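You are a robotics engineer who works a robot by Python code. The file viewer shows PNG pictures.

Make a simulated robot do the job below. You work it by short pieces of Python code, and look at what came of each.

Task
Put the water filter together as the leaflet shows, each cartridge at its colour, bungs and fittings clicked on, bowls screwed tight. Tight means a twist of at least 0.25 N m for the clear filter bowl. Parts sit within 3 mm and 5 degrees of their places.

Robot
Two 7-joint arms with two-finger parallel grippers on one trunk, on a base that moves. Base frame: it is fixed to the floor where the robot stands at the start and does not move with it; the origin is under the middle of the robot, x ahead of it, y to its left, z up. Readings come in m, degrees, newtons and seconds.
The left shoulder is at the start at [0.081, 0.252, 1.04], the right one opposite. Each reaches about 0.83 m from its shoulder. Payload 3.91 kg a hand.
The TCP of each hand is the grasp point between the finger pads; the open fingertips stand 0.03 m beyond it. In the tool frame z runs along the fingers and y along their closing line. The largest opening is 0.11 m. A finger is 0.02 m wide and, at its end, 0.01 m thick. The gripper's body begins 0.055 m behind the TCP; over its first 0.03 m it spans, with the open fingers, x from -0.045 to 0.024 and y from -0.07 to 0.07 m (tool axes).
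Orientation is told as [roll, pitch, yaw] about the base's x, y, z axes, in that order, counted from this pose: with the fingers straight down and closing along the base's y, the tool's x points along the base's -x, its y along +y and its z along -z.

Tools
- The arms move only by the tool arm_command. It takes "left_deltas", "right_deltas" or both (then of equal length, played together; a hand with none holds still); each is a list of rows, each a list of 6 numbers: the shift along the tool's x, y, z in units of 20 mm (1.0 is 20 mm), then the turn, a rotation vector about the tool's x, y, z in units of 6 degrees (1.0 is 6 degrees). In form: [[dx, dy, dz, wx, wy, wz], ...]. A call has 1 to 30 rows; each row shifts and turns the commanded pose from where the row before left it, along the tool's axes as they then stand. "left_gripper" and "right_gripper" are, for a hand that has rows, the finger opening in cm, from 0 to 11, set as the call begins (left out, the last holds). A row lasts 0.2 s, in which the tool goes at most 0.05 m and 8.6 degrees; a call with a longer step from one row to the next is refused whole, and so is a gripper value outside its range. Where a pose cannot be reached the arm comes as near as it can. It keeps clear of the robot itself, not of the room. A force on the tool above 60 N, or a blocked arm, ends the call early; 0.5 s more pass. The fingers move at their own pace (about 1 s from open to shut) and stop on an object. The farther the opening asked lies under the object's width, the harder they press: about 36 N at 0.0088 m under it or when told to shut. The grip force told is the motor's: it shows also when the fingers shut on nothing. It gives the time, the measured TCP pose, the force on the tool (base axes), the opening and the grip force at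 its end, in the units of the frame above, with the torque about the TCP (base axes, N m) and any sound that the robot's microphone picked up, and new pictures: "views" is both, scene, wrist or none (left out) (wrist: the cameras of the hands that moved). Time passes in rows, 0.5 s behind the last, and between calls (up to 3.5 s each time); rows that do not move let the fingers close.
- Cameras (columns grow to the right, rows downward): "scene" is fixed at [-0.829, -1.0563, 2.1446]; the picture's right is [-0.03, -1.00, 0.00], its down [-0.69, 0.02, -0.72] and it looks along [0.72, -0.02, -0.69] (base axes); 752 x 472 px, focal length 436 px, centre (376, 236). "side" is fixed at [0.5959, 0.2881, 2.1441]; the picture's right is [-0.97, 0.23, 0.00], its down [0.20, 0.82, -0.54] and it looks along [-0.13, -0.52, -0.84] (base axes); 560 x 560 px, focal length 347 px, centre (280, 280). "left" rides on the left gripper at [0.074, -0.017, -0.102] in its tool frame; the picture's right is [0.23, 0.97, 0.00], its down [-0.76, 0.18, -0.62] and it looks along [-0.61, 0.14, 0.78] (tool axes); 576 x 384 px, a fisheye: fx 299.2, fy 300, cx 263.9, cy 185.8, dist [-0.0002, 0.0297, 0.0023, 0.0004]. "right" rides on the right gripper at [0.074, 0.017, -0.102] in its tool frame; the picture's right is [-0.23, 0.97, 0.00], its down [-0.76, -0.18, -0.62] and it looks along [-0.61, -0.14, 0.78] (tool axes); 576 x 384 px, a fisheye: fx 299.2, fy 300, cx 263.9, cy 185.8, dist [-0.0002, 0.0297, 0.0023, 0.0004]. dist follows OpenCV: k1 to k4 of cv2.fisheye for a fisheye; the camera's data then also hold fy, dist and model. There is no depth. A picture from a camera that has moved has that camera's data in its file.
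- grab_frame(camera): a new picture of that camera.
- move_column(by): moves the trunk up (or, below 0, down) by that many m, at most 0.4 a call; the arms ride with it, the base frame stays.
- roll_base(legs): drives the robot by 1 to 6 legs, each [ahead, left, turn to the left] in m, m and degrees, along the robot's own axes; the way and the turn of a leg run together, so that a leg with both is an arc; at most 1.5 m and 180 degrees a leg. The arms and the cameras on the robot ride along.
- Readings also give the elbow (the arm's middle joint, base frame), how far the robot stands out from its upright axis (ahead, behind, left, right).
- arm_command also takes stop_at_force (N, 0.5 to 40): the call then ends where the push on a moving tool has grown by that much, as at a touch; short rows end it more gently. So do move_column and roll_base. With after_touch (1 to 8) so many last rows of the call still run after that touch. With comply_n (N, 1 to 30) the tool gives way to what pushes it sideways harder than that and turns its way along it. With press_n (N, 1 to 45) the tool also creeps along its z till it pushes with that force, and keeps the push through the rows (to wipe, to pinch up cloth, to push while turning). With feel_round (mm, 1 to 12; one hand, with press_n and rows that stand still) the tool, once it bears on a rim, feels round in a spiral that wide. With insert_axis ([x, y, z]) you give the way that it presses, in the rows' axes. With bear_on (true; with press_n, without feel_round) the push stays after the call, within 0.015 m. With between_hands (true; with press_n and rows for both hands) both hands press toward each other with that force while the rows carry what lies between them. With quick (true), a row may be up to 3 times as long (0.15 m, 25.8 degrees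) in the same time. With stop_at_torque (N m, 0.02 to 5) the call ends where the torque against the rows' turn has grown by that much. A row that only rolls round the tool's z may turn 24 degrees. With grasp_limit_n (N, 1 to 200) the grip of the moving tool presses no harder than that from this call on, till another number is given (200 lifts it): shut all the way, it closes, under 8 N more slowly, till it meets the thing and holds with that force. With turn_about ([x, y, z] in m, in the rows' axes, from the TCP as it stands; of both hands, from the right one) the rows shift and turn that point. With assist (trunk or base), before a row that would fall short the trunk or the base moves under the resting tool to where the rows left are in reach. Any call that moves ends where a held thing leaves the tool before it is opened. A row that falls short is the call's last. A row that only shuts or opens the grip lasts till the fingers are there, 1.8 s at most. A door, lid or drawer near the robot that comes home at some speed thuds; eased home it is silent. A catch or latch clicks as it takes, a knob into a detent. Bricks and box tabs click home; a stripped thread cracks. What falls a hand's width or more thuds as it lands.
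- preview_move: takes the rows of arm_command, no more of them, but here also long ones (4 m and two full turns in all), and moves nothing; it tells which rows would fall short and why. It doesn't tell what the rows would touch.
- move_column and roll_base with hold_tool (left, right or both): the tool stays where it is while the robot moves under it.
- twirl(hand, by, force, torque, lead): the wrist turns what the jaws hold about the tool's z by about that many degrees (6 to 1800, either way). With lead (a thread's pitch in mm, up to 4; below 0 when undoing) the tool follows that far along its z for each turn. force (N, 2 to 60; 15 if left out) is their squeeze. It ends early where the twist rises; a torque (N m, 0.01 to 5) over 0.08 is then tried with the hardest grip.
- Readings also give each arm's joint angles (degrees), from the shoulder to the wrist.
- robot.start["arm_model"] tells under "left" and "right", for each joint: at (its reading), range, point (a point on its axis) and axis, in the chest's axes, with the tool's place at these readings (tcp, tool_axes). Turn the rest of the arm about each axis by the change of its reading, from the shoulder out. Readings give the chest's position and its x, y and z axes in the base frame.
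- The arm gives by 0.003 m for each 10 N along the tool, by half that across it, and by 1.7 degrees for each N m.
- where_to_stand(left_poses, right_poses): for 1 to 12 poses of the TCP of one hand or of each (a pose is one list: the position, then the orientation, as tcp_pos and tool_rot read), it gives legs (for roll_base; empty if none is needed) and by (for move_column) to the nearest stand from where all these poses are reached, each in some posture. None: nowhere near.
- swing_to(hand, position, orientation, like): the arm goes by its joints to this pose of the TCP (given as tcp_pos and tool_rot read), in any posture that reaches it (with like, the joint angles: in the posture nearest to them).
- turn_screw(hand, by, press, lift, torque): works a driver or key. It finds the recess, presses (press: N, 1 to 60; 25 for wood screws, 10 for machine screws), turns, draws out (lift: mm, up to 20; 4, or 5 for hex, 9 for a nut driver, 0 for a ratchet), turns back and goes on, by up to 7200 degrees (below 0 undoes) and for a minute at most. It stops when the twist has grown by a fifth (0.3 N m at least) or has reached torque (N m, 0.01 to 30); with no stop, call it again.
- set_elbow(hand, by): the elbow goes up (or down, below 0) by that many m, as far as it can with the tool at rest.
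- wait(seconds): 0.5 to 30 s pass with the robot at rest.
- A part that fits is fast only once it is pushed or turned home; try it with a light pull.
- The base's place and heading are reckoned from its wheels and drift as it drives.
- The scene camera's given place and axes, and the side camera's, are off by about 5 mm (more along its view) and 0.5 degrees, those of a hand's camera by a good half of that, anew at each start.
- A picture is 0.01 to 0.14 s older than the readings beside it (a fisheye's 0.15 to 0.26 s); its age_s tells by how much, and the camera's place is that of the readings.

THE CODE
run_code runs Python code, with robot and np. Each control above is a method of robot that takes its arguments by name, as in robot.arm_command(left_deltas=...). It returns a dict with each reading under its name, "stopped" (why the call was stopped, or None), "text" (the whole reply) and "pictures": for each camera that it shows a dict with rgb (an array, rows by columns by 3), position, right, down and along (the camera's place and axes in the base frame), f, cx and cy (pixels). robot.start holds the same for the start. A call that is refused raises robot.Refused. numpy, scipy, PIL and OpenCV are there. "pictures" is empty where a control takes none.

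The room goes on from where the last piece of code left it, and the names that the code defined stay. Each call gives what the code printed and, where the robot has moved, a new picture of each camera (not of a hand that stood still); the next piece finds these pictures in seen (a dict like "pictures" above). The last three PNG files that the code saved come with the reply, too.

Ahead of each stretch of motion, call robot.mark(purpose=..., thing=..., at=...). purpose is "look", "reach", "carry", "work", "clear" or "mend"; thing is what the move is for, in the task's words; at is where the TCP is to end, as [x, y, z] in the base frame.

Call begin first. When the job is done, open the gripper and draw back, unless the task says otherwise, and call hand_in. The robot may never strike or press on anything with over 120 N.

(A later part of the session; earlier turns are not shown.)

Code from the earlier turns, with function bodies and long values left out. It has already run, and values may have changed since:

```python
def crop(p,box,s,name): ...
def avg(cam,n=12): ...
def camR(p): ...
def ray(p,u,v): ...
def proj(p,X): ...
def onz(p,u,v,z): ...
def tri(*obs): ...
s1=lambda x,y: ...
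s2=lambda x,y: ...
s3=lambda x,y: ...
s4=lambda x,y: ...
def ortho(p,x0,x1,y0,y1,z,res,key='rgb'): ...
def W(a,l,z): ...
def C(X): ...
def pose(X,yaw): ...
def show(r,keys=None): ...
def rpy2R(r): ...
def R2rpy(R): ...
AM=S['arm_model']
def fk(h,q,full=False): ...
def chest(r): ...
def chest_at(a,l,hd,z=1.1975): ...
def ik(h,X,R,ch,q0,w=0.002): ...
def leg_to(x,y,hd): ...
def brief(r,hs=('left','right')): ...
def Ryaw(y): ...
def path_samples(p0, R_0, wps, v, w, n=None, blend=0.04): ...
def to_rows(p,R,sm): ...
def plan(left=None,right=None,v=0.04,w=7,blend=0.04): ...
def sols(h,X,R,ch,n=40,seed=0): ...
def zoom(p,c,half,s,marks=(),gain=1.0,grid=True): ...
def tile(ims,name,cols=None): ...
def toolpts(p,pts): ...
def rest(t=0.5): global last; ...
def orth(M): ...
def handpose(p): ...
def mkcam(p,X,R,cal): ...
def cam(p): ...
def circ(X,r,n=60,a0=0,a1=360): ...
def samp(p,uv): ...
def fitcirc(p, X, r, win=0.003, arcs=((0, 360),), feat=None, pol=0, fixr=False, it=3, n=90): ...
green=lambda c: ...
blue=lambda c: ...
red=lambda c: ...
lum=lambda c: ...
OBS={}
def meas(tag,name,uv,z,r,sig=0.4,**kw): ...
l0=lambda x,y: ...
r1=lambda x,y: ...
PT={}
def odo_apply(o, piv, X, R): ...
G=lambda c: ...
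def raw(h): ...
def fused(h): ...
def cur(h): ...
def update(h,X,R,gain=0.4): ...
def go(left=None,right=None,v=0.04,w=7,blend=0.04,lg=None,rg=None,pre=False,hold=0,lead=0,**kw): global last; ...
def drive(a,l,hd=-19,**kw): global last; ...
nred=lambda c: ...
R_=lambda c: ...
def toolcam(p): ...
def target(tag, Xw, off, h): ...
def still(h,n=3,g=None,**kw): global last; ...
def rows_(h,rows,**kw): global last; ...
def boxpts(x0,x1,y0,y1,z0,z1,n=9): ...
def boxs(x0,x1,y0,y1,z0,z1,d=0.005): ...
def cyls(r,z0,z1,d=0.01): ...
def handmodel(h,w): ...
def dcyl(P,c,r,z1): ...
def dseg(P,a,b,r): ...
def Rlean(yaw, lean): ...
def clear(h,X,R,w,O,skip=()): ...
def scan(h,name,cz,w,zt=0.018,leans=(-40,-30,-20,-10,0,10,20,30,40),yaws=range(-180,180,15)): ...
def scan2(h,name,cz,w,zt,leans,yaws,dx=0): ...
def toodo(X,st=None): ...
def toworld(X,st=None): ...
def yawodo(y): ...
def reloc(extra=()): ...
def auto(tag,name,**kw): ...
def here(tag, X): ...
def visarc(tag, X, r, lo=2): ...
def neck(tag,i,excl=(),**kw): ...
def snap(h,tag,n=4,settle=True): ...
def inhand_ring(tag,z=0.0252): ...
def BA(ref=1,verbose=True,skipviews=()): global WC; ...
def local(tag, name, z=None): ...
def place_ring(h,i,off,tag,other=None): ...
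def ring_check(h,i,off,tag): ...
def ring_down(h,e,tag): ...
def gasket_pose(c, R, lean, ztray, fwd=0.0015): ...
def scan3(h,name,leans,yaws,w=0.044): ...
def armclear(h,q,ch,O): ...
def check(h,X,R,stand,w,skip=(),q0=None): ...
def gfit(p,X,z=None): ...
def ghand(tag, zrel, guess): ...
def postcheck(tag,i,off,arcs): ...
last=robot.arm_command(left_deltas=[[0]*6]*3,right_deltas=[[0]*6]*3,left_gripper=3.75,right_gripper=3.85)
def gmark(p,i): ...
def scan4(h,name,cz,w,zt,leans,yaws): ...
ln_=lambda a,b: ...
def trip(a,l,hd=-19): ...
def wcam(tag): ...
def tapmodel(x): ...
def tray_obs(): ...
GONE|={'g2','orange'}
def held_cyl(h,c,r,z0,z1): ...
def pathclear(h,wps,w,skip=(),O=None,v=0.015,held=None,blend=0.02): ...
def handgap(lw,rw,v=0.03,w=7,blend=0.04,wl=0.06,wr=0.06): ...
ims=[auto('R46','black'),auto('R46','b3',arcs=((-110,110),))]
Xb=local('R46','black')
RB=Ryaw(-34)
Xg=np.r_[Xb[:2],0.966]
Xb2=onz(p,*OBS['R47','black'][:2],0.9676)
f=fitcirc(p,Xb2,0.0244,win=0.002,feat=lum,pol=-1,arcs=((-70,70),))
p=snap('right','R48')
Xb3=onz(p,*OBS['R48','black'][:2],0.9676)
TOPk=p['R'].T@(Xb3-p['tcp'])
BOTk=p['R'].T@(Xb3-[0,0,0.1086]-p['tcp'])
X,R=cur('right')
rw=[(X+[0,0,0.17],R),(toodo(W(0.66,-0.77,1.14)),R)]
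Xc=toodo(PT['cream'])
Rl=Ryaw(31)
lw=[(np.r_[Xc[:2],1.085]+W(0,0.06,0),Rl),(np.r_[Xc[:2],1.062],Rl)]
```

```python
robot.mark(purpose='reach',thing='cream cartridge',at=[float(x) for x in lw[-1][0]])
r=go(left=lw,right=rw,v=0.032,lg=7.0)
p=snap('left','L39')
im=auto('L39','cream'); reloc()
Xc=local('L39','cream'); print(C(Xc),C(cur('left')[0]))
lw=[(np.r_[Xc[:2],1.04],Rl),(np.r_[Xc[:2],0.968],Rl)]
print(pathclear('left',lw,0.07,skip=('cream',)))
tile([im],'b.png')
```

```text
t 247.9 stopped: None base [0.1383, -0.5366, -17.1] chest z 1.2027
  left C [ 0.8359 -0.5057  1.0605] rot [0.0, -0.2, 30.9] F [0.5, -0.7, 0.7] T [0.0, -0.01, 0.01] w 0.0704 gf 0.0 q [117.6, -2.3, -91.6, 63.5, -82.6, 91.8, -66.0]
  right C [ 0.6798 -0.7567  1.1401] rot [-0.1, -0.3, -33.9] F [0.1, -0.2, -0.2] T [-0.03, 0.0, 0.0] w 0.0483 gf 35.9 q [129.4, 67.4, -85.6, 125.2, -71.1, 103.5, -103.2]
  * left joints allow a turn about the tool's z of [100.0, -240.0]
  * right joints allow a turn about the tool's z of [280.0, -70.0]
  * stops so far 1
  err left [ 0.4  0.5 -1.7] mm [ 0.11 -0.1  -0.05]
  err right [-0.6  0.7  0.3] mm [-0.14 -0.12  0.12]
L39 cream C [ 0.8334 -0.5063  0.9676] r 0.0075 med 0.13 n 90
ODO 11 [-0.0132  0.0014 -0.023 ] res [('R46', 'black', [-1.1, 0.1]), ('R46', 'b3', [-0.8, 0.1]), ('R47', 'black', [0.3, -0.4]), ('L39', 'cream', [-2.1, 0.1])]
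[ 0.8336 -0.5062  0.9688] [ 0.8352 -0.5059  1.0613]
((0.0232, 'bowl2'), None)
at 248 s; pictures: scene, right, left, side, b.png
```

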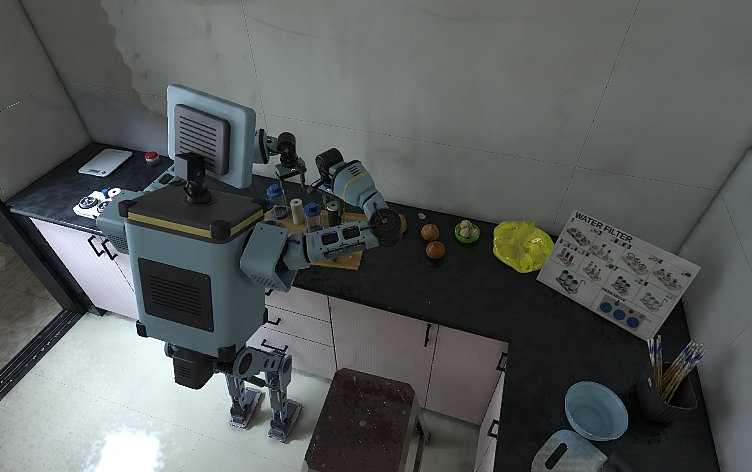

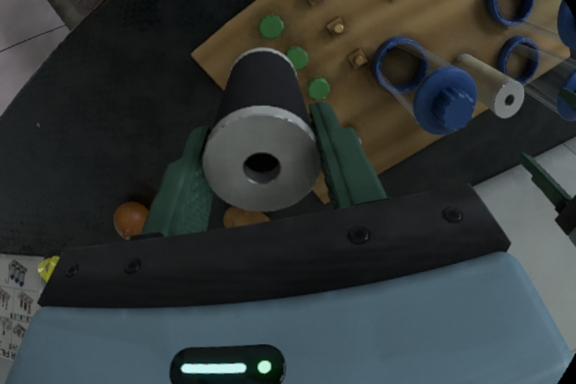

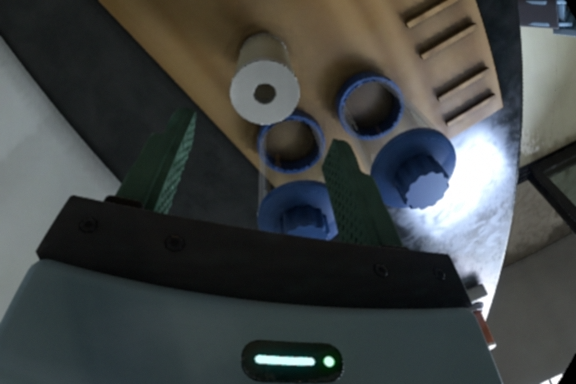

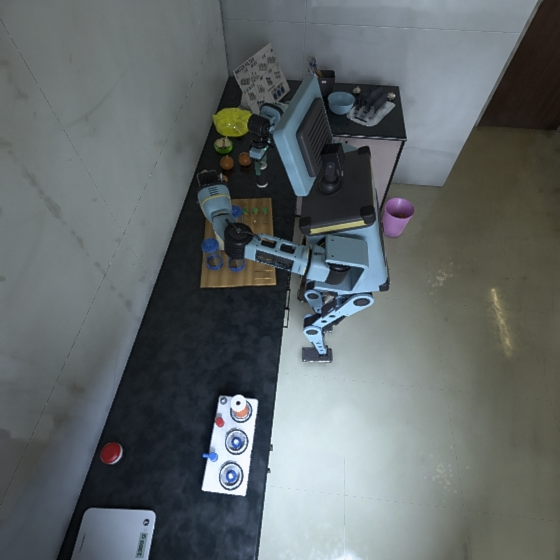

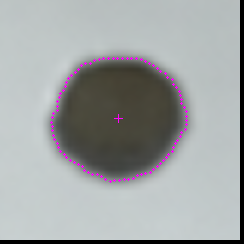

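```python
snap('right','R49')
robot.mark(purpose='reach',thing='cream cartridge',at=[float(x) for x in lw[-1][0]])
r=go(left=lw,v=0.018)
p=snap('left','L40')
im=meas('L40','cream',proj(p,toodo(PT['cream'])),0.9676,0.0074,win=0.002,feat=lum,pol=1)
Xc2=onz(p,*OBS['L40','cream'][:2],0.9676); print('in tool',(p['R'].T@(Xc2-p['tcp'])*1000).round(1))
```

```text
t 250.1 stopped: None base [0.1383, -0.5366, -17.1] chest z 1.2027
  left C [ 0.8351 -0.5052  0.967 ] rot [0.0, -0.1, 30.9] F [0.8, 0.1, 0.7] T [0.03, -0.01, 0.0] w 0.0704 gf 0.1 q [109.4, -2.2, -96.3, 64.2, -88.0, 84.2, -65.3]
  * left joints allow a turn about the tool's z of [100.0, -240.0]
  * stops so far 1
  err left [ 1.3  1.1 -1.2] mm [ 0.11 -0.07 -0.04]
L40 cream C [ 0.8337 -0.5053  0.9676] r 0.0077 med 0.07 n 90
in tool [ 0.8  0.7 -0.4]
at 251 s; pictures: scene, left, side
```

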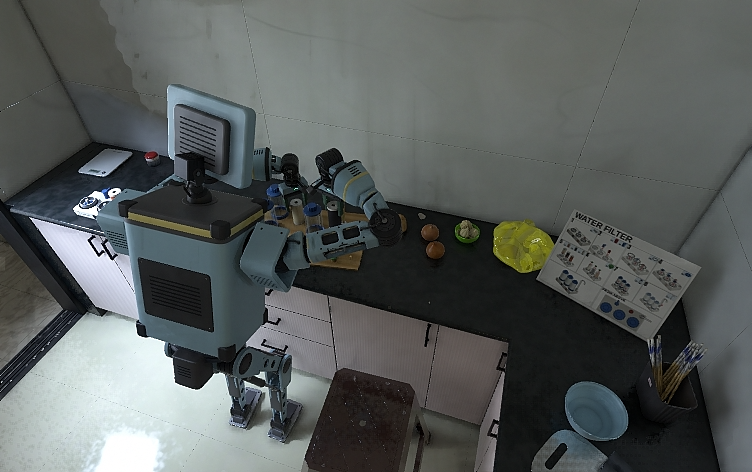

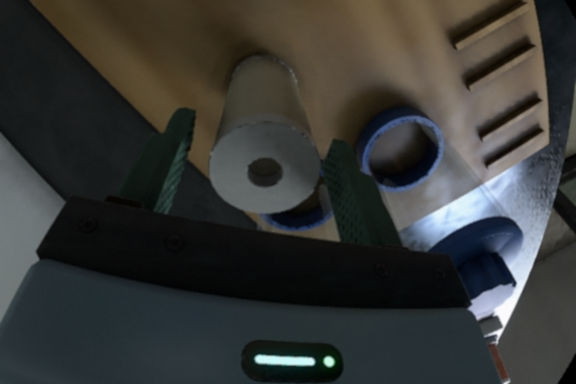

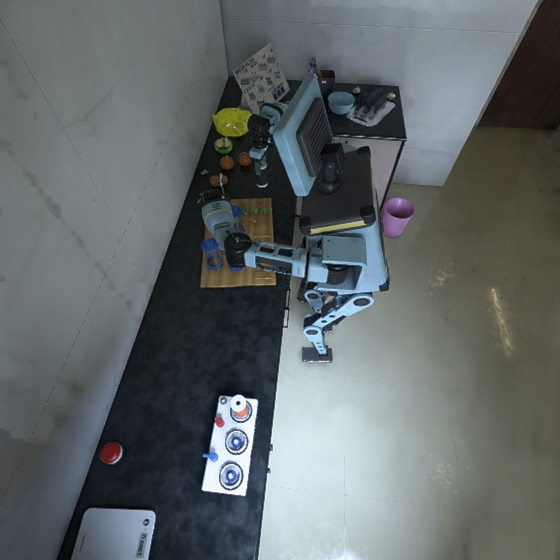

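```python
still('left',1,g=0,grasp_limit_n=40)
p=snap('left','L41')
im=meas('L41','cream',proj(p,Xc2),0.9676,0.0074,win=0.002,feat=lum,pol=1)
Xc3=onz(p,*OBS['L41','cream'][:2],0.9676); TOPc=p['R'].T@(Xc3-p['tcp']); BOTc=p['R'].T@(Xc3-[0,0,0.1086]-p['tcp']); print(TOPc,BOTc)
del OBS['L41','cream']
GONE.add('cream')
X,R=cur('left')
lw=[(X+[0,0,0.178],R),(toodo(W(0.65,-0.19,1.14)),R)]
print(pathclear('left',lw,0.05,held=held_cyl('left',Xc3,0.025,0.859,0.968)))
r=go(left=lw,v=0.035,pre=True)
```

```text
t 251.7 stopped: None base [0.1383, -0.5366, -17.1] chest z 1.2027
  left C [ 0.8352 -0.5051  0.9675] rot [0.0, -0.1, 30.9] F [-0.2, 0.8, 0.2] T [0.02, -0.02, 0.01] w 0.0483 gf 35.9 q [109.5, -2.2, -96.3, 64.2, -88.0, 84.2, -65.3]
  * left_mean force [-0.11, 0.0, 0.33]
  * right_mean force [0.18, 0.09, -1.25]
  * left joints allow a turn about the tool's z of [100.0, -240.0]
  * stops so far 1
L41 cream C [ 0.8342 -0.5059  0.9676] r 0.0077 med 0.18 n 90
[ 0.0011 -0.     -0.0003] [ 0.0014 -0.0001  0.1083]
((0.0248, 'bowl2'), (0.0186, 'bowl1'))
18 rows: every row is in reach
at 252 s; pictures: scene, left, side
```

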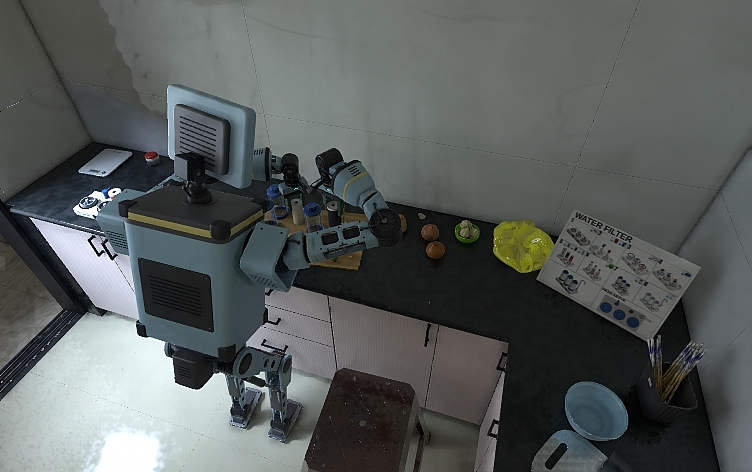

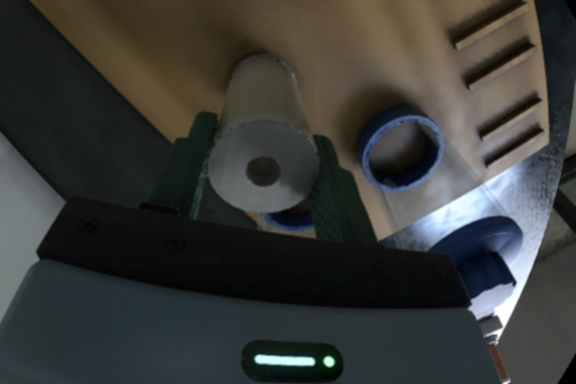

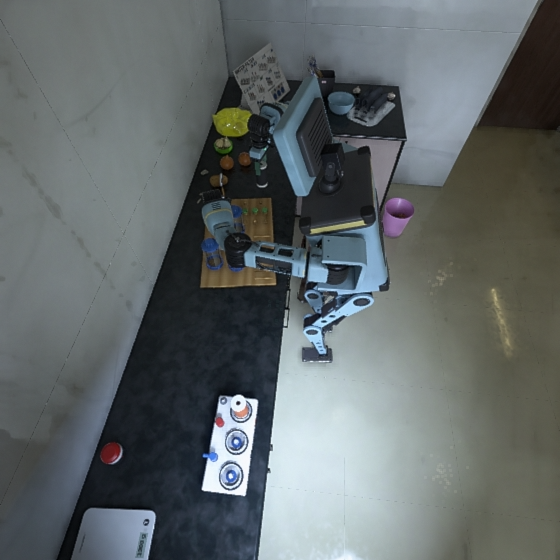

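```python
lw=[(X+[0,0,0.186],R),(toodo(W(0.65,-0.185,1.14)),R)]
robot.mark(purpose='carry',thing='cream cartridge',at=[float(x) for x in toodo(np.r_[PT['p1'][:2],1.005])])
r=go(left=lw,v=0.032)
print('elbow',C(toworld(np.array(r['left_elbow']))))
if not r['stopped'] and r['left_grip_width']>0.045:
    trip(0.27,0.125)
    p=snap('left','L42')
    mk=[proj(p,circ(toodo(PT['n%d'%i]),0.032)) for i in(1,2,3)]
    tile([zoom(p,(288,110),(200,110),3,marks=mk)],'b.png')
```

```text
t 256.7 stopped: None base [0.1383, -0.5366, -17.1] chest z 1.2024
  left C [ 0.6545 -0.174   1.1407] rot [0.0, -0.1, 30.9] F [0.4, 0.0, -0.3] T [0.04, 0.01, 0.0] w 0.0483 gf 35.7 q [126.1, 63.6, -81.3, 126.8, -70.3, 103.9, -65.5]
  * left joints allow a turn about the tool's z of [110.0, -240.0]
  * stops so far 1
  err left [-1.1 -1.   0.5] mm [ 0.04 -0.08 -0.04]
elbow [0.5024 0.0684 1.2447]
leg [-0.02   0.59  -0.584]
t 262.3 stopped: None base [0.2983, 0.0217, -18.0] chest z 1.2031
  left C [0.6236 0.403  1.1404] rot [0.2, -0.1, 30.4] F [0.1, 0.3, -0.7] T [0.0, -0.03, 0.01] w 0.0483 gf 35.8 q [126.1, 63.5, -81.2, 126.8, -70.2, 103.9, -65.5]
  right C [ 0.6428 -0.1794  1.1398] rot [-0.1, -0.2, -34.3] F [-0.2, -0.1, -1.5] T [0.02, -0.02, 0.0] w 0.0483 gf 35.9 q [130.3, 67.4, -86.6, 125.1, -71.0, 103.2, -103.3]
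  * stops so far 1
predicted ODO [-0.0004 -0.0024 -0.023 ]
at 263 s; pictures: scene, right, left, side, b.png
```

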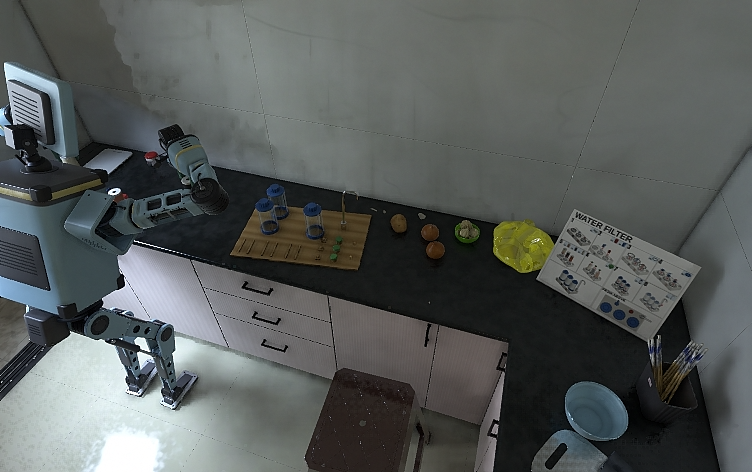

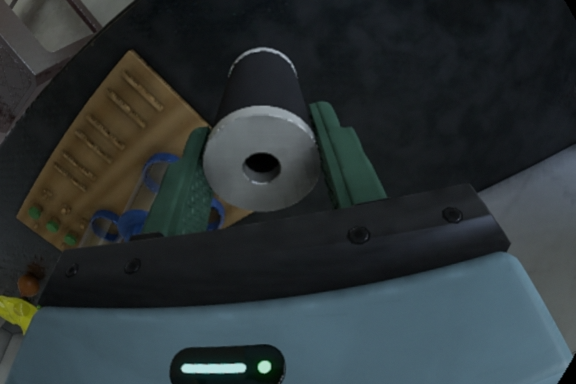

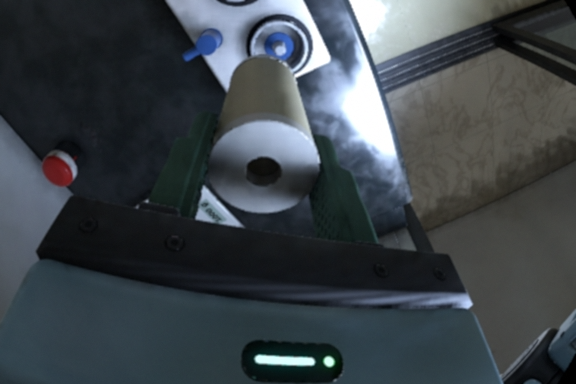

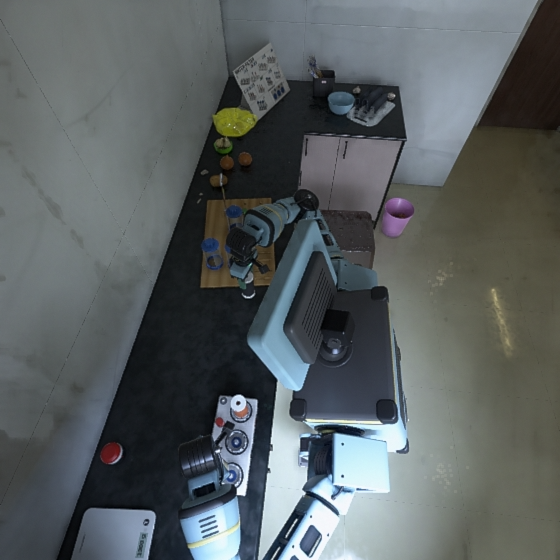

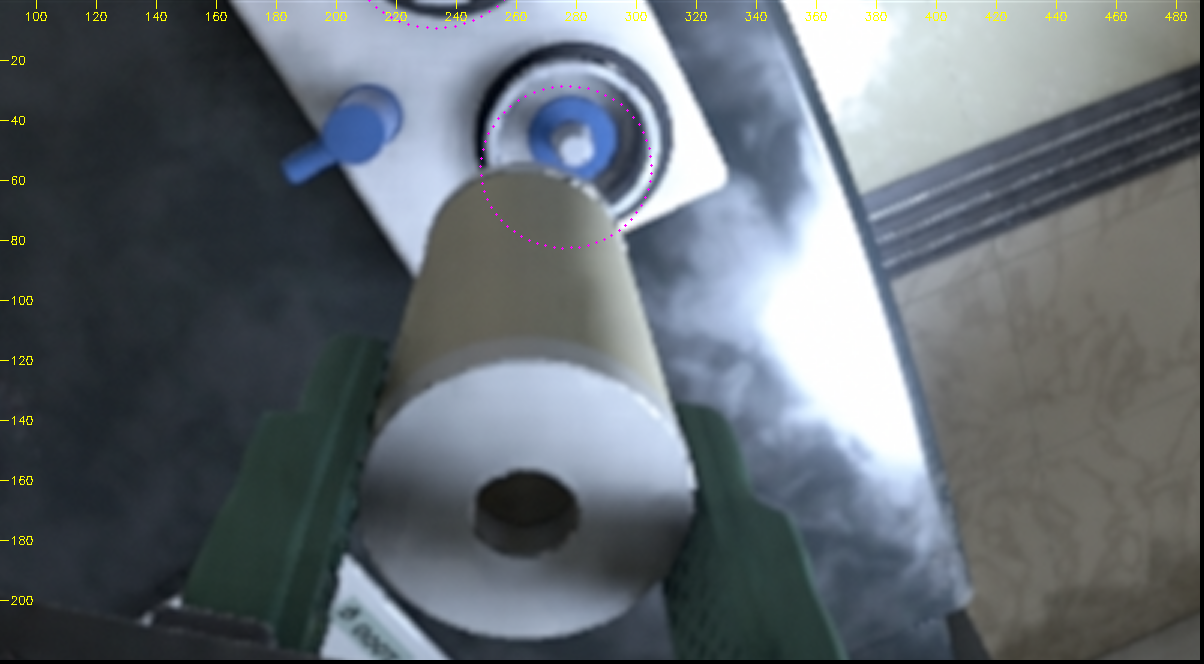

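```python
reloc([('L42','n1',278,46)])
p=cam('L42'); N=toodo(PT['n1'])
f2=fitcirc(p,N,0.032,win=0.003,feat=lum,pol=-1,arcs=((-10,20),(130,340),),fixr=True); OBS['L42','n1']=(*f2['uv'],0.5); reloc()
print(C(toworld(np.r_[last['robot x, y, heading'][:2],0])))
B=p['tcp']+p['R']@BOTc; T=p['tcp']+p['R']@TOPc
fb=fitcirc(p,B,0.0244,win=0.002,feat=lum,pol=-1,arcs=((185,300),),fixr=True)
fh=fitcirc(p,T,0.0075,win=0.002,feat=lum,pol=1)
print((C(fb['X']-B)*1000).round(1),fb['med'],(C(fh['X']-T)*1000).round(1),fh['med'], 'tilt',(C(B-T)*1000).round(1))
tile([zoom(p,(270,60),(55,50),8,marks=[f2['pts'],proj(p,circ(B,0.0244))])],'b.png')
```

```text
ODO 12 [ 0.0093  0.0046 -0.0226] res [('L42', 'n1', [-0.0, 0.1])]
ODO 12 [ 0.0081  0.002  -0.0229] res [('L42', 'n1', [-0.0, -0.0])]
[0.2821 0.1222 0.    ]
[-0.2 -0.3  0. ] 0.2759261796861298 [0.1 0.1 0. ] 0.12361623951610401 tilt [  -0.2    0.  -108.6]
at 263 s; pictures: b.png
```

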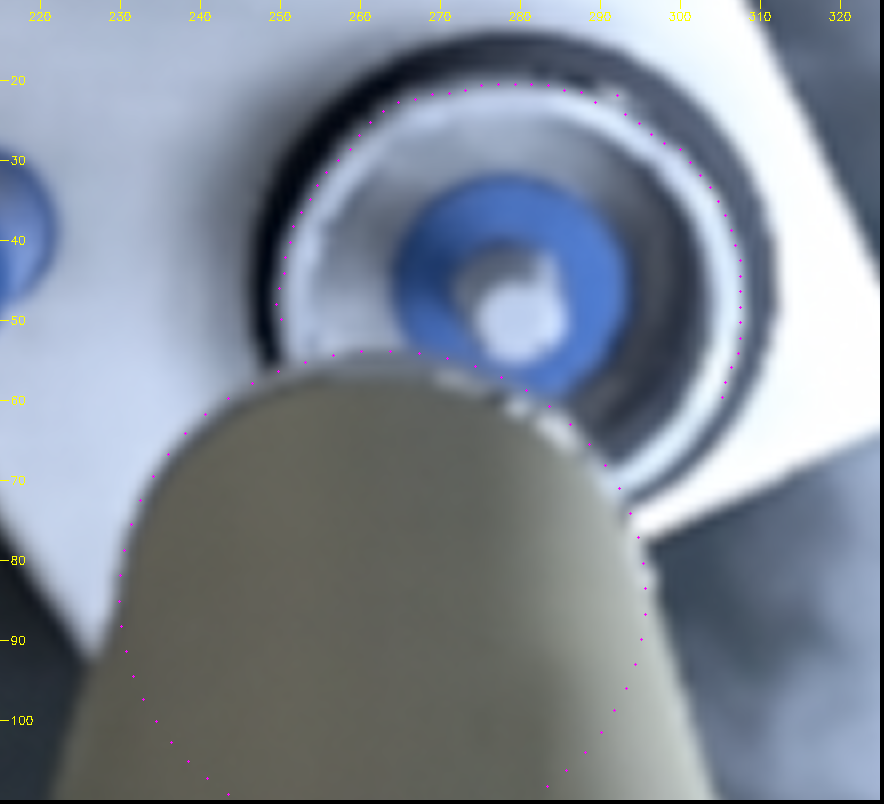

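```python
X,R=cur('left'); N=local('L42','n1')
Xh=np.r_[N[:2],0.9153+0.011]-R@BOTc
lw=[(Xh+[0,0,0.04],R),(Xh,R)]
Xr,Rr=cur('right'); rw=[(toodo(W(0.635,0.11,1.14)),Rr)]
print(handgap(lw,rw,v=0.035,wl=0.05,wr=0.05))
r=go(left=lw,right=rw,v=0.035,pre=True)
if 'every row' in r['text']:
    robot.mark(purpose='carry',thing='cream cartridge',at=[float(x) for x in Xh])
    r=go(left=lw,right=rw,v=0.035)
    p=snap('left','L43'); B=p['tcp']+p['R']@BOTc; N=toodo(PT['n1'])
    f1=fitcirc(p,N,0.0283,win=0.002,feat=lum,pol=1,arcs=((155,305),),fixr=True)
    f2=fitcirc(p,N,0.032,win=0.002,feat=lum,pol=-1,arcs=((150,310),),fixr=True)
    fb=fitcirc(p,B,0.0244,win=0.002,feat=lum,pol=-1,arcs=((170,290),),fixr=True)
    for f in(f1,f2,fb): print((C(f['X']-B)*1000).round(1),round(f['r'],4),round(f['med'],2),f['n'])
    tile([zoom(p,(262,75),(55,45),8,marks=[f1['pts'],f2['pts'],fb['pts']])],'b.png')
```

```text
[0.405, 0.376, 0.343, 0.31, 0.278, 0.245, 0.214, 0.184, 0.157, 0.145]
10 rows: every row is in reach
t 265.8 stopped: None base [0.2983, 0.0217, -18.0] chest z 1.2013
  left C [0.6061 0.4106 1.0349] rot [0.2, -0.1, 30.4] F [0.5, -0.1, -0.7] T [-0.03, -0.03, 0.01] w 0.0483 gf 36.1 q [113.5, 69.6, -86.9, 135.7, -84.9, 93.6, -65.4]
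  right C [0.6279 0.1146 1.1393] rot [-0.1, -0.2, -34.3] F [-0.6, 0.1, -1.5] T [0.01, -0.03, -0.01] w 0.0483 gf 35.9 q [131.6, 16.8, -87.5, 110.6, -68.1, 91.0, -69.0]
  * left joints allow a turn about the tool's z of [100.0, -230.0]
  * right joints allow a turn about the tool's z of [270.0, -110.0]
  * stops so far 1
  err left [-1.6  0.6  1.3] mm [-0.01  0.02 -0.02]
  err right [-1.1  0.9 -0.1] mm [-0.05 -0.02 -0.09]
[  0.3   0.6 -19.4] 0.0283 0.19 36
[ -0.6  -1.6 -19.4] 0.032 0.29 40
[ 0.  -0.5  0. ] 0.0244 0.15 24
at 266 s; pictures: scene, right, left, side, b.png
```

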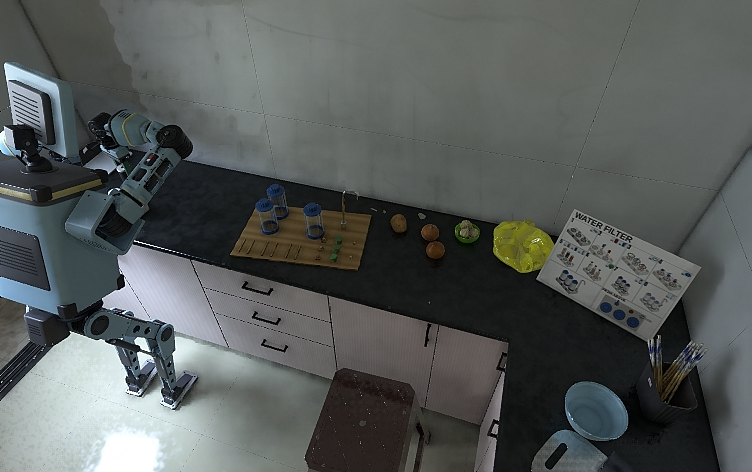

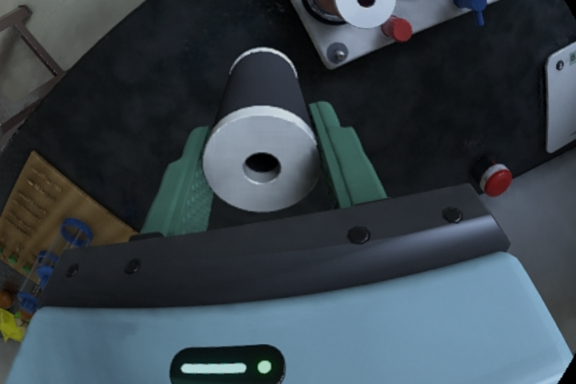

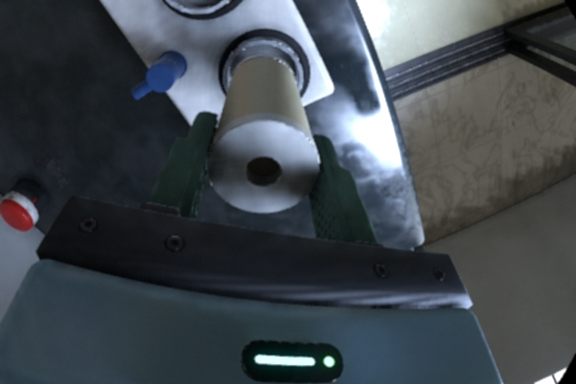

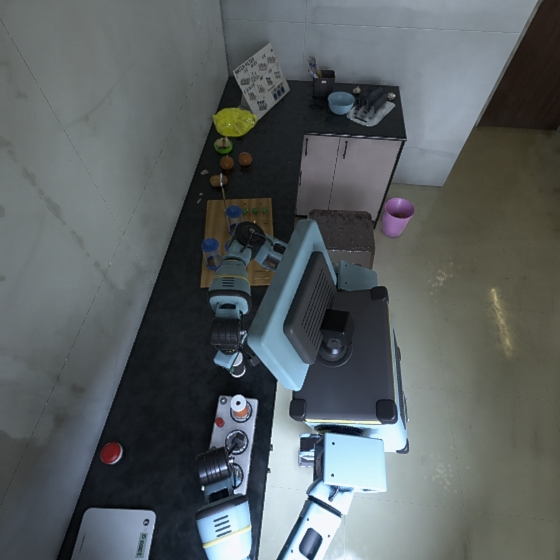

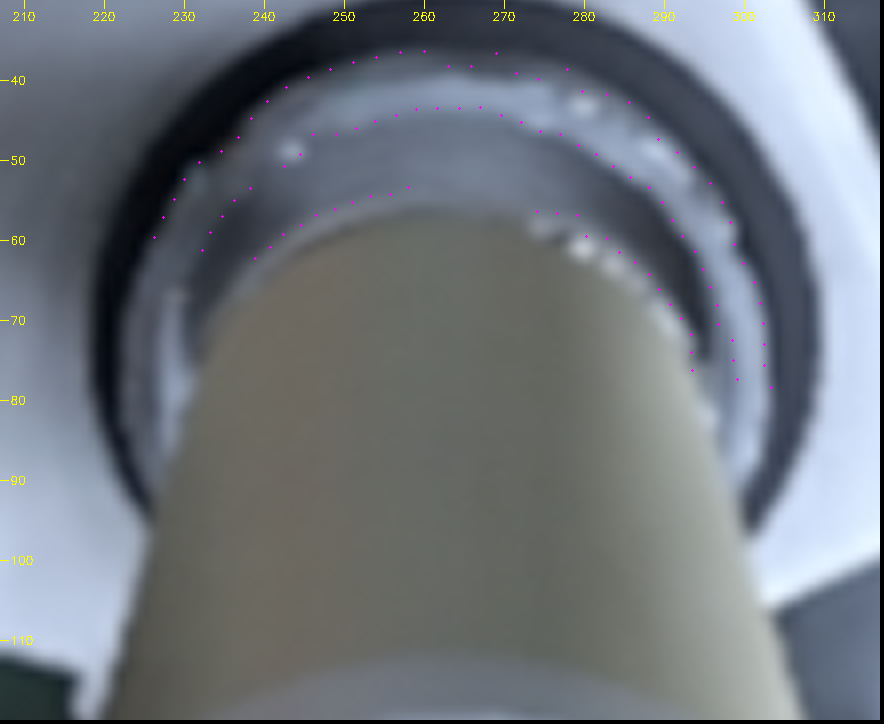

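```python
print('map',(C(N-B)*1000).round(1))
X,R=cur('left'); X1=X+W(0.0003,0.0003,-0.006); X2=X1+[0,0,-0.029]
robot.mark(purpose='carry',thing='cream cartridge',at=[float(x) for x in X2+[0,0,0.004]])
r=go(left=[(X1,R),(X2,R)],v=0.003,blend=0.002,stop_at_force=5)
p=snap('left','L44'); print(C(p['tcp']+p['R']@BOTc))
tile([zoom(p,(262,120),(95,100),4,marks=[proj(p,circ(p['tcp']+p['R']@TOPc,0.0244)),proj(p,circ(p['tcp']+p['R']@BOTc,0.0244))])],'b.png')
```

```text
map [  1.4  -0.4 -19.4]
t 269.6 stopped: stopped in row 14 (left hand): the force on the tool changed by as much as was asked; the commanded pose now lies on the row's line, as far along as the tool got base [0.2984, 0.0217, -18.0] chest z 1.1996
  left C [0.6076 0.4115 1.0031] rot [0.2, -0.2, 30.4] F [-0.2, 0.4, 0.3] T [0.03, 0.0, 0.01] w 0.0483 gf 36.1 q [112.4, 69.8, -91.6, 136.0, -89.5, 89.8, -65.5]
  * left joints allow a turn about the tool's z of [100.0, -230.0]
  * stops so far 1
  * stopped in row 14 (left hand) the force on the tool changed by as much as was asked; the commanded pose now lies on the row's line, as far along as the tool got
  err left [ 0.8 -0.2  4.1] mm [ 0.03 -0.08  0.04]
[0.6066 0.4107 0.8958]
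at 270 s; pictures: scene, left, side, b.png
```

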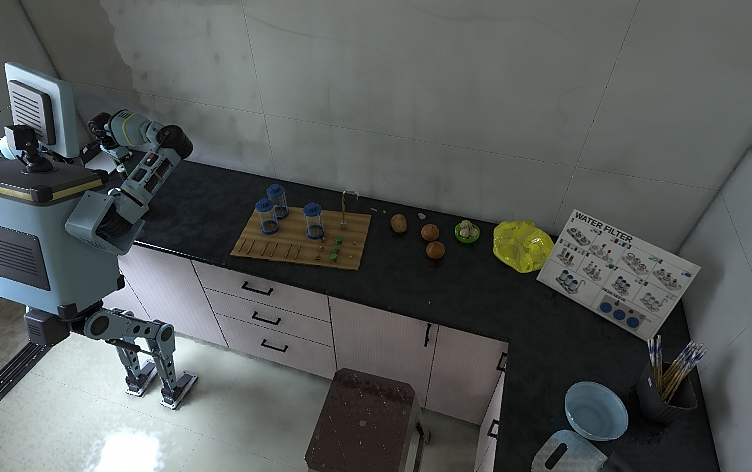

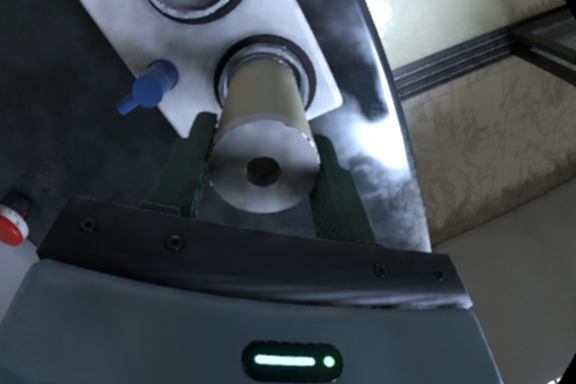

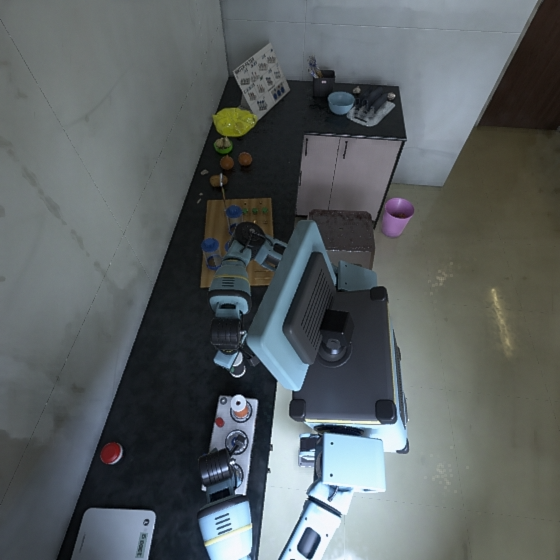

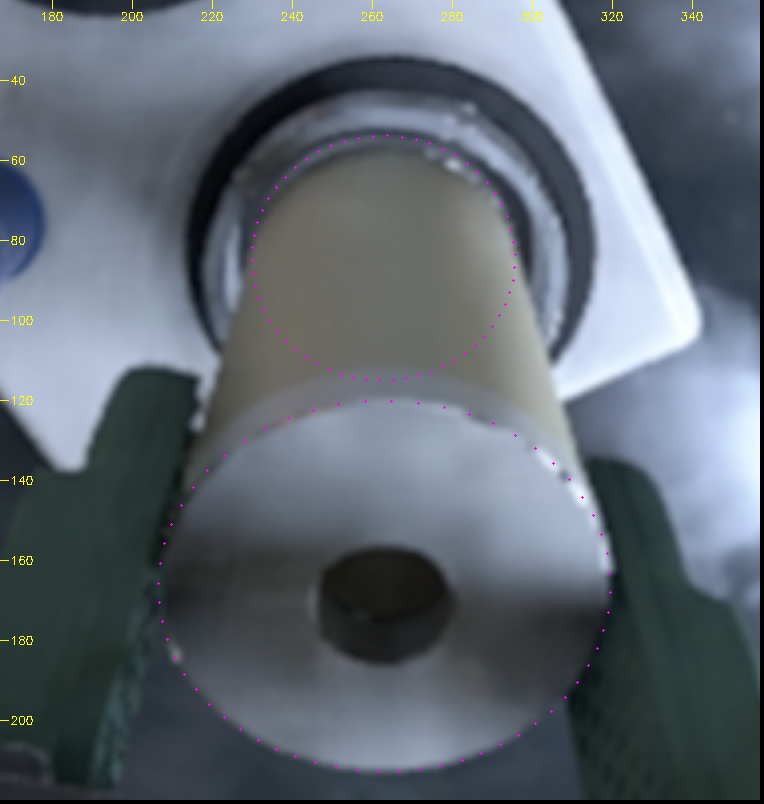

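```python
print(AM['left']['range'])
print({k:v for k,v in last.items() if 'stand' in k or 'out' in k})
for st in((0.27,-0.50,-19),(0.24,-0.50,-19),(0.25,-0.48,-29),(0.25,-0.47,-36)):
    for ln in(0,-12,-24):
        R=Rlean(90-19,ln); X=np.r_[PT['b1'][:2],0.877]-R[:,2]*0.028
        print('lean',ln,end=' '); check('left',X,R,st,0.045,skip=('b1',))
```

```text
[[-66.0, 170.0], [-23.0, 147.0], [-147.0, 147.0], [2.0, 144.0], [-164.0, 164.0], [-115.0, 115.0], [-172.0, 172.0]]
{'stands out': [0.43, 0.28, 0.618, 0.373]}
lean 0 left (0.27, -0.5, -19) q [  95.  -23.  -90.   64. -107.   84.   -3.] err 0.0213 5.7 margin 0 hand (0.0014, 'b2') arm (0.077, 'bowl3')
lean -12 left (0.27, -0.5, -19) q [  93.  -22.  -89.   64. -107.   78.   -4.] err 0.0000 0.0 margin 1 hand (0.0013, 'b2') arm (0.069, 'bowl3')
lean -24 left (0.27, -0.5, -19) q [  84.  -14.  -81.   76. -118.   73.   -4.] err 0.0000 0.0 margin 9 hand (0.0013, 'b2') arm (0.05, 'bowl1')
lean 0 left (0.24, -0.5, -19) q [  96.  -23.  -90.   60. -106.   82.   -7.] err 0.0242 6.5 margin 0 hand (0.0014, 'b2') arm (0.083, 'bowl3')
lean -12 left (0.24, -0.5, -19) q [  95.  -23.  -90.   58. -103.   75.   -9.] err 0.0010 0.3 margin 0 hand (0.0013, 'b2') arm (0.074, 'bowl3')
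lean -24 left (0.24, -0.5, -19) q [  88.  -15.  -84.   69. -111.   69.   -9.] err 0.0000 0.0 margin 8 hand (0.0013, 'b2') arm (0.057, 'bowl3')
lean 0 left (0.25, -0.48, -29) q [  97.  -23.  -90.   52. -103.   86.   -5.] err 0.0015 0.4 margin 0 hand (0.0014, 'b2') arm (0.083, 'bowl3')
lean -12 left (0.25, -0.48, -29) q [  94.  -14.  -87.   67. -107.   78.    0.] err 0.0000 0.0 margin 9 hand (0.0013, 'b2') arm (0.066, 'bowl3')
lean -24 left (0.25, -0.48, -29) q [  84.   -6.  -78.   78. -119.   74.   -0.] err 0.0000 0.0 margin 17 hand (0.0013, 'b2') arm (0.037, 'bowl1')
lean 0 left (0.25, -0.47, -36) q [100. -15. -94.  59. -98.  84.   2.] err 0.0000 0.0 margin 8 hand (0.0014, 'b2') arm (0.077, 'bowl3')
lean -12 left (0.25, -0.47, -36) q [  93.   -6.  -85.   73. -110.   79.    5.] err 0.0000 0.0 margin 17 hand (0.0013, 'b2') arm (0.044, 'bowl1')
lean -24 left (0.25, -0.47, -36) q [  82.    0.  -75.   84. -122.   76.    4.] err 0.0000 0.0 margin 23 hand (0.0013, 'b2') arm (0.016, 'bowl1')
at 270 s; pictures: none, as the robot has not moved
```

```python
GONE.add('b2')
for y in(85,95,105,115):
    R=Rlean(y-19,-24); Xq=np.r_[PT['b1'][:2],0.877]-R[:,2]*0.028
    print('yaw',y,end=' '); check('left',Xq,R,(0.275,-0.49,-19),0.045,skip=('b1',))
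GONE.discard('b2')
X,R=cur('left'); RLB=Rlean(100-19,-24)
lw=[(X+[0,0,0.06],R),(toodo(W(0.78,0.50,1.085)),RLB)]
Xr,Rr=cur('right'); N2=toodo(PT['n2']); Xh=np.r_[N2[:2],0.9153+0.011]-Rr@BOTk
rw=[(np.r_[Xh[:2],1.14],Rr),(Xh,Rr)]
print(handgap(lw,rw,v=0.025,wl=0.07,wr=0.05))
r=go(left=lw,right=rw,v=0.025,pre=True)
```

```text
yaw 85 left (0.275, -0.49, -19) q [  87.  -16.  -84.   72. -112.   71.  -10.] err 0.0000 0.0 margin 7 hand (0.0334, 'bowl3') arm (0.048, 'bowl3')
yaw 95 left (0.275, -0.49, -19) q [  81.  -16.  -79.   75. -123.   76.    1.] err 0.0000 0.0 margin 7 hand (0.0421, 'bowl3') arm (0.051, 'bowl1')
yaw 105 left (0.275, -0.49, -19) q [  76.  -17.  -76.   78. -134.   81.   10.] err 0.0000 0.0 margin 6 hand (0.0517, 'b3') arm (0.059, 'bowl1')
yaw 115 left (0.275, -0.49, -19) q [  71.  -19.  -73.   79. -143.   85.   19.] err 0.0000 0.0 margin 4 hand (0.0508, 'b3') arm (0.073, 'bowl1')
[0.142, 0.116, 0.091, 0.066, 0.048, 0.042, 0.039, 0.04, 0.043, 0.056, 0.079, 0.111, 0.135, 0.137]
14 rows: right hand would fall short: row 8, 9 (row 8: the arm would meet the robot's body; short by 0.011 m and 0.0 degrees; no clear posture reaches the last pose from here; it does with the base 0.071 m ahead and 0.071 to the left; it does with the tool turned by [8.0, 12.0, 0.0] degrees about the base axes; with assist the robot looks for a place from which the rows are in reach)
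at 270 s; pictures: scene, side
```

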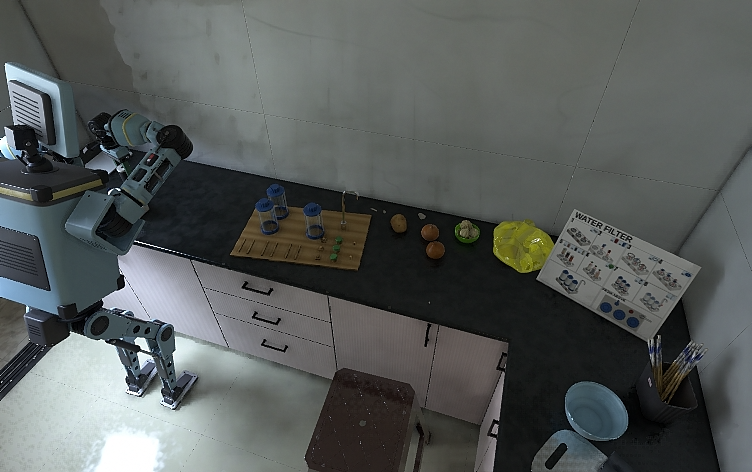

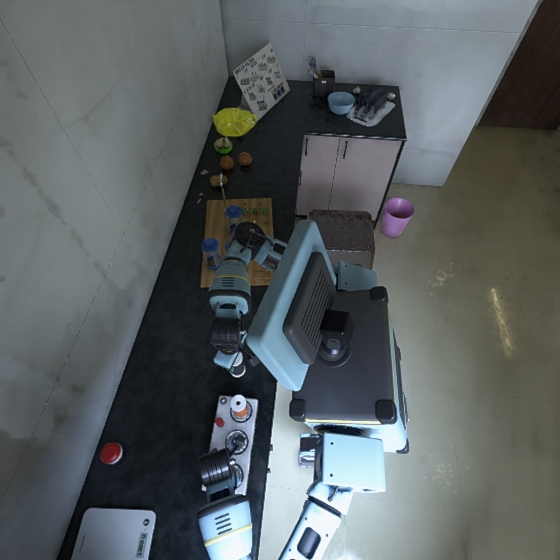

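```python
RLB=Rlean(92-19,-24)
lw=[(X+[0,0,0.06],R),(toodo(W(0.72,0.50,1.085)),R),(toodo(W(0.79,0.51,1.085)),RLB)]
lw=[(X+[0,0,0.06],R),(toodo(W(0.79,0.51,1.085)),RLB)]
rw=[(toodo(W(0.705,0.19,1.10)),Rr),(toodo(W(0.70,0.30,1.068)),Rr),(Xh+[0,0,0.02],Rr),(Xh,Rr)]
print(handgap(lw,rw,v=0.025,wl=0.07,wr=0.05,blend=0.025))
def house_obs(cart=(1,2,3),bung=(),bowl=()):
    O={}
    for i in(1,2,3):
        O['n%d'%i]=lambda P,i=i:dcyl(P,PT['n%d'%i],0.04,0.916)
        if i in cart: O['c%d'%i]=lambda P,i=i:dcyl(P,PT['n%d'%i],0.025,1.006)
        if i in bung: O['u%d'%i]=lambda P,i=i:dcyl(P,PT['n%d'%i],0.015,1.014)
        if i in bowl: O['w%d'%i]=lambda P,i=i:np.minimum(dcyl(P,PT['n%d'%i],0.04,1.032),dcyl(P,PT['n%d'%i],0.02,1.053))
    O['red']=lambda P:dcyl(P,W(0.685,0.257,0),0.012,0.928); O['elb']=lambda P:dcyl(P,W(0.695,0.361,0),0.022,0.928)
    return O
hk=(np.r_[0,0,0]+cyls(0.025,-0.002,0.107,0.01))
print(pathclear('right',rw,0.05,O=house_obs((1,3)),held=hk,blend=0.025,skip=('n2',)))
r=go(left=lw,right=rw,v=0.025,blend=0.025,pre=True)
```

```text
[0.146, 0.124, 0.097, 0.08, 0.07, 0.064, 0.06, 0.044, 0.037, 0.045, 0.057, 0.085, 0.118, 0.151, 0.154]
((0.0364, 'c1'), (0.0301, 'red'))
15 rows: right hand would fall short: row 10 (row 10: the arm would meet the robot's body; short by 0.013 m and 0.0 degrees; no clear posture reaches the last pose from here; it does with the base 0.071 m ahead and 0.071 to the left; it does with the tool turned by [8.0, 12.0, 0.0] degrees about the base axes; with assist the robot looks for a place from which the rows are in reach)
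at 270 s; pictures: scene, side
```

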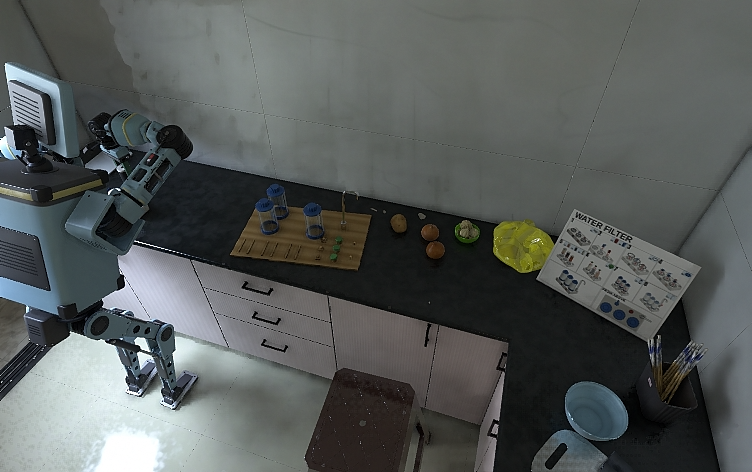

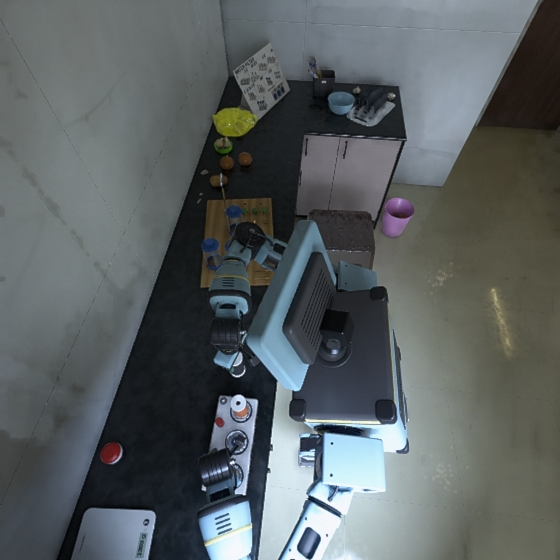

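```python
robot.mark(purpose='clear',thing='cream cartridge',at=[float(x) for x in lw[-1][0]])
r=go(left=lw,lg=6.4,lead=2,v=0.035)
print('elbow',C(toworld(np.array(r['left_elbow']))))
rw=[(np.r_[Xh[:2],1.14],Rr),(Xh,Rr)]
r=go(right=rw,v=0.03,pre=True)
rw2=[(toodo(W(0.705,0.19,1.10)),Rr),(toodo(W(0.70,0.30,1.068)),Rr),(Xh+[0,0,0.02],Rr),(Xh,Rr)]
r=go(right=rw2,v=0.03,blend=0.025,pre=True)
```

```text
t 273.3 stopped: None base [0.2984, 0.0217, -18.0] chest z 1.2001
  left C [0.7735 0.5167 1.0848] rot [0.1, 24.1, 73.2] F [0.6, -0.1, 0.7] T [0.0, -0.01, -0.03] w 0.0644 gf 0.1 q [113.7, 64.8, -83.2, 84.7, -67.0, 90.7, -67.0]
  * left joints allow a turn about the tool's z of [100.0, -240.0]
  * stops so far 1
  err left [-0.8  0.1 -0.1] mm [-0.13  0.09  0.16]
elbow [0.4959 0.6606 1.2064]
12 rows: right hand would fall short: row 7, 8 (row 7: the arm would meet the robot's body; short by 0.014 m and 0.0 degrees; no clear posture reaches the last pose from here; it does with the base 0.071 m ahead and 0.071 to the left; it does with the tool turned by [8.0, 12.0, 0.0] degrees about the base axes; with assist the robot looks for a place from which the rows are in reach)
13 rows: right hand would fall short: row 9 (row 9: the arm would meet the robot's body; short by 0.021 m and 0.0 degrees; no clear posture reaches the last pose from here; it does with the base 0.071 m ahead and 0.071 to the left; it does with the tool turned by [8.0, 12.0, 0.0] degrees about the base axes; with assist the robot looks for a place from which the rows are in reach)
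at 273 s; pictures: scene, left, side
```

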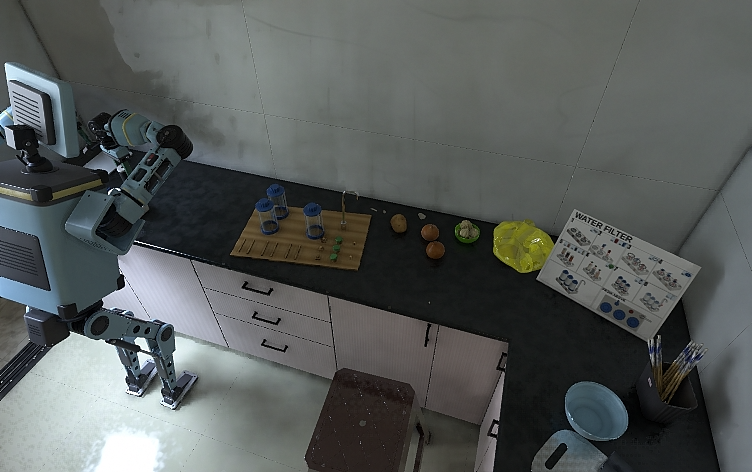

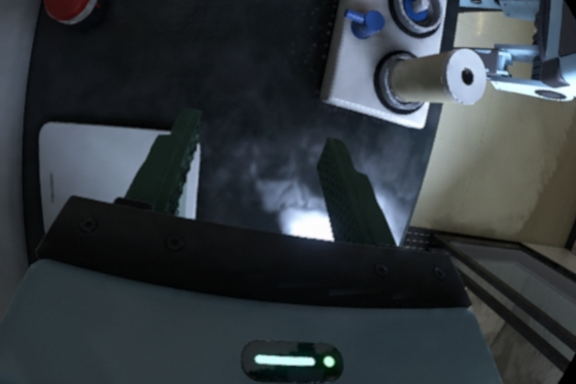

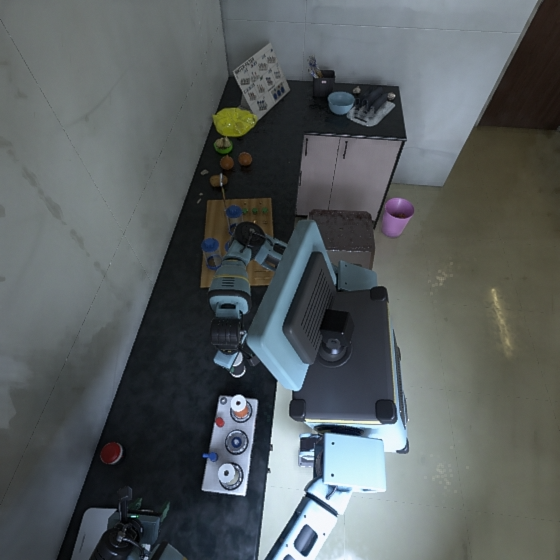

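```python
for dl in(-0.02,-0.035,-0.05,-0.065):
    d=W(0,dl,0); print(dl,end=' ')
    r=go(right=[(np.r_[Xh[:2],1.14]+d,Rr),(Xh+d+[0,0,-0.03],Rr)],v=0.02,pre=True)
print(robot.where_to_stand(right_poses=[[*map(float,Xh),*last['right_tool_rot']]])['text'])
```

```text
-0.02 18 rows: every row is in reach
-0.035 17 rows: every row is in reach
-0.05 16 rows: every row is in reach
-0.065 16 rows: every row is in reach
legs: [[-0.075, 0.075, 0.0]]
by: 0.0
at 273 s; pictures: scene, side
```

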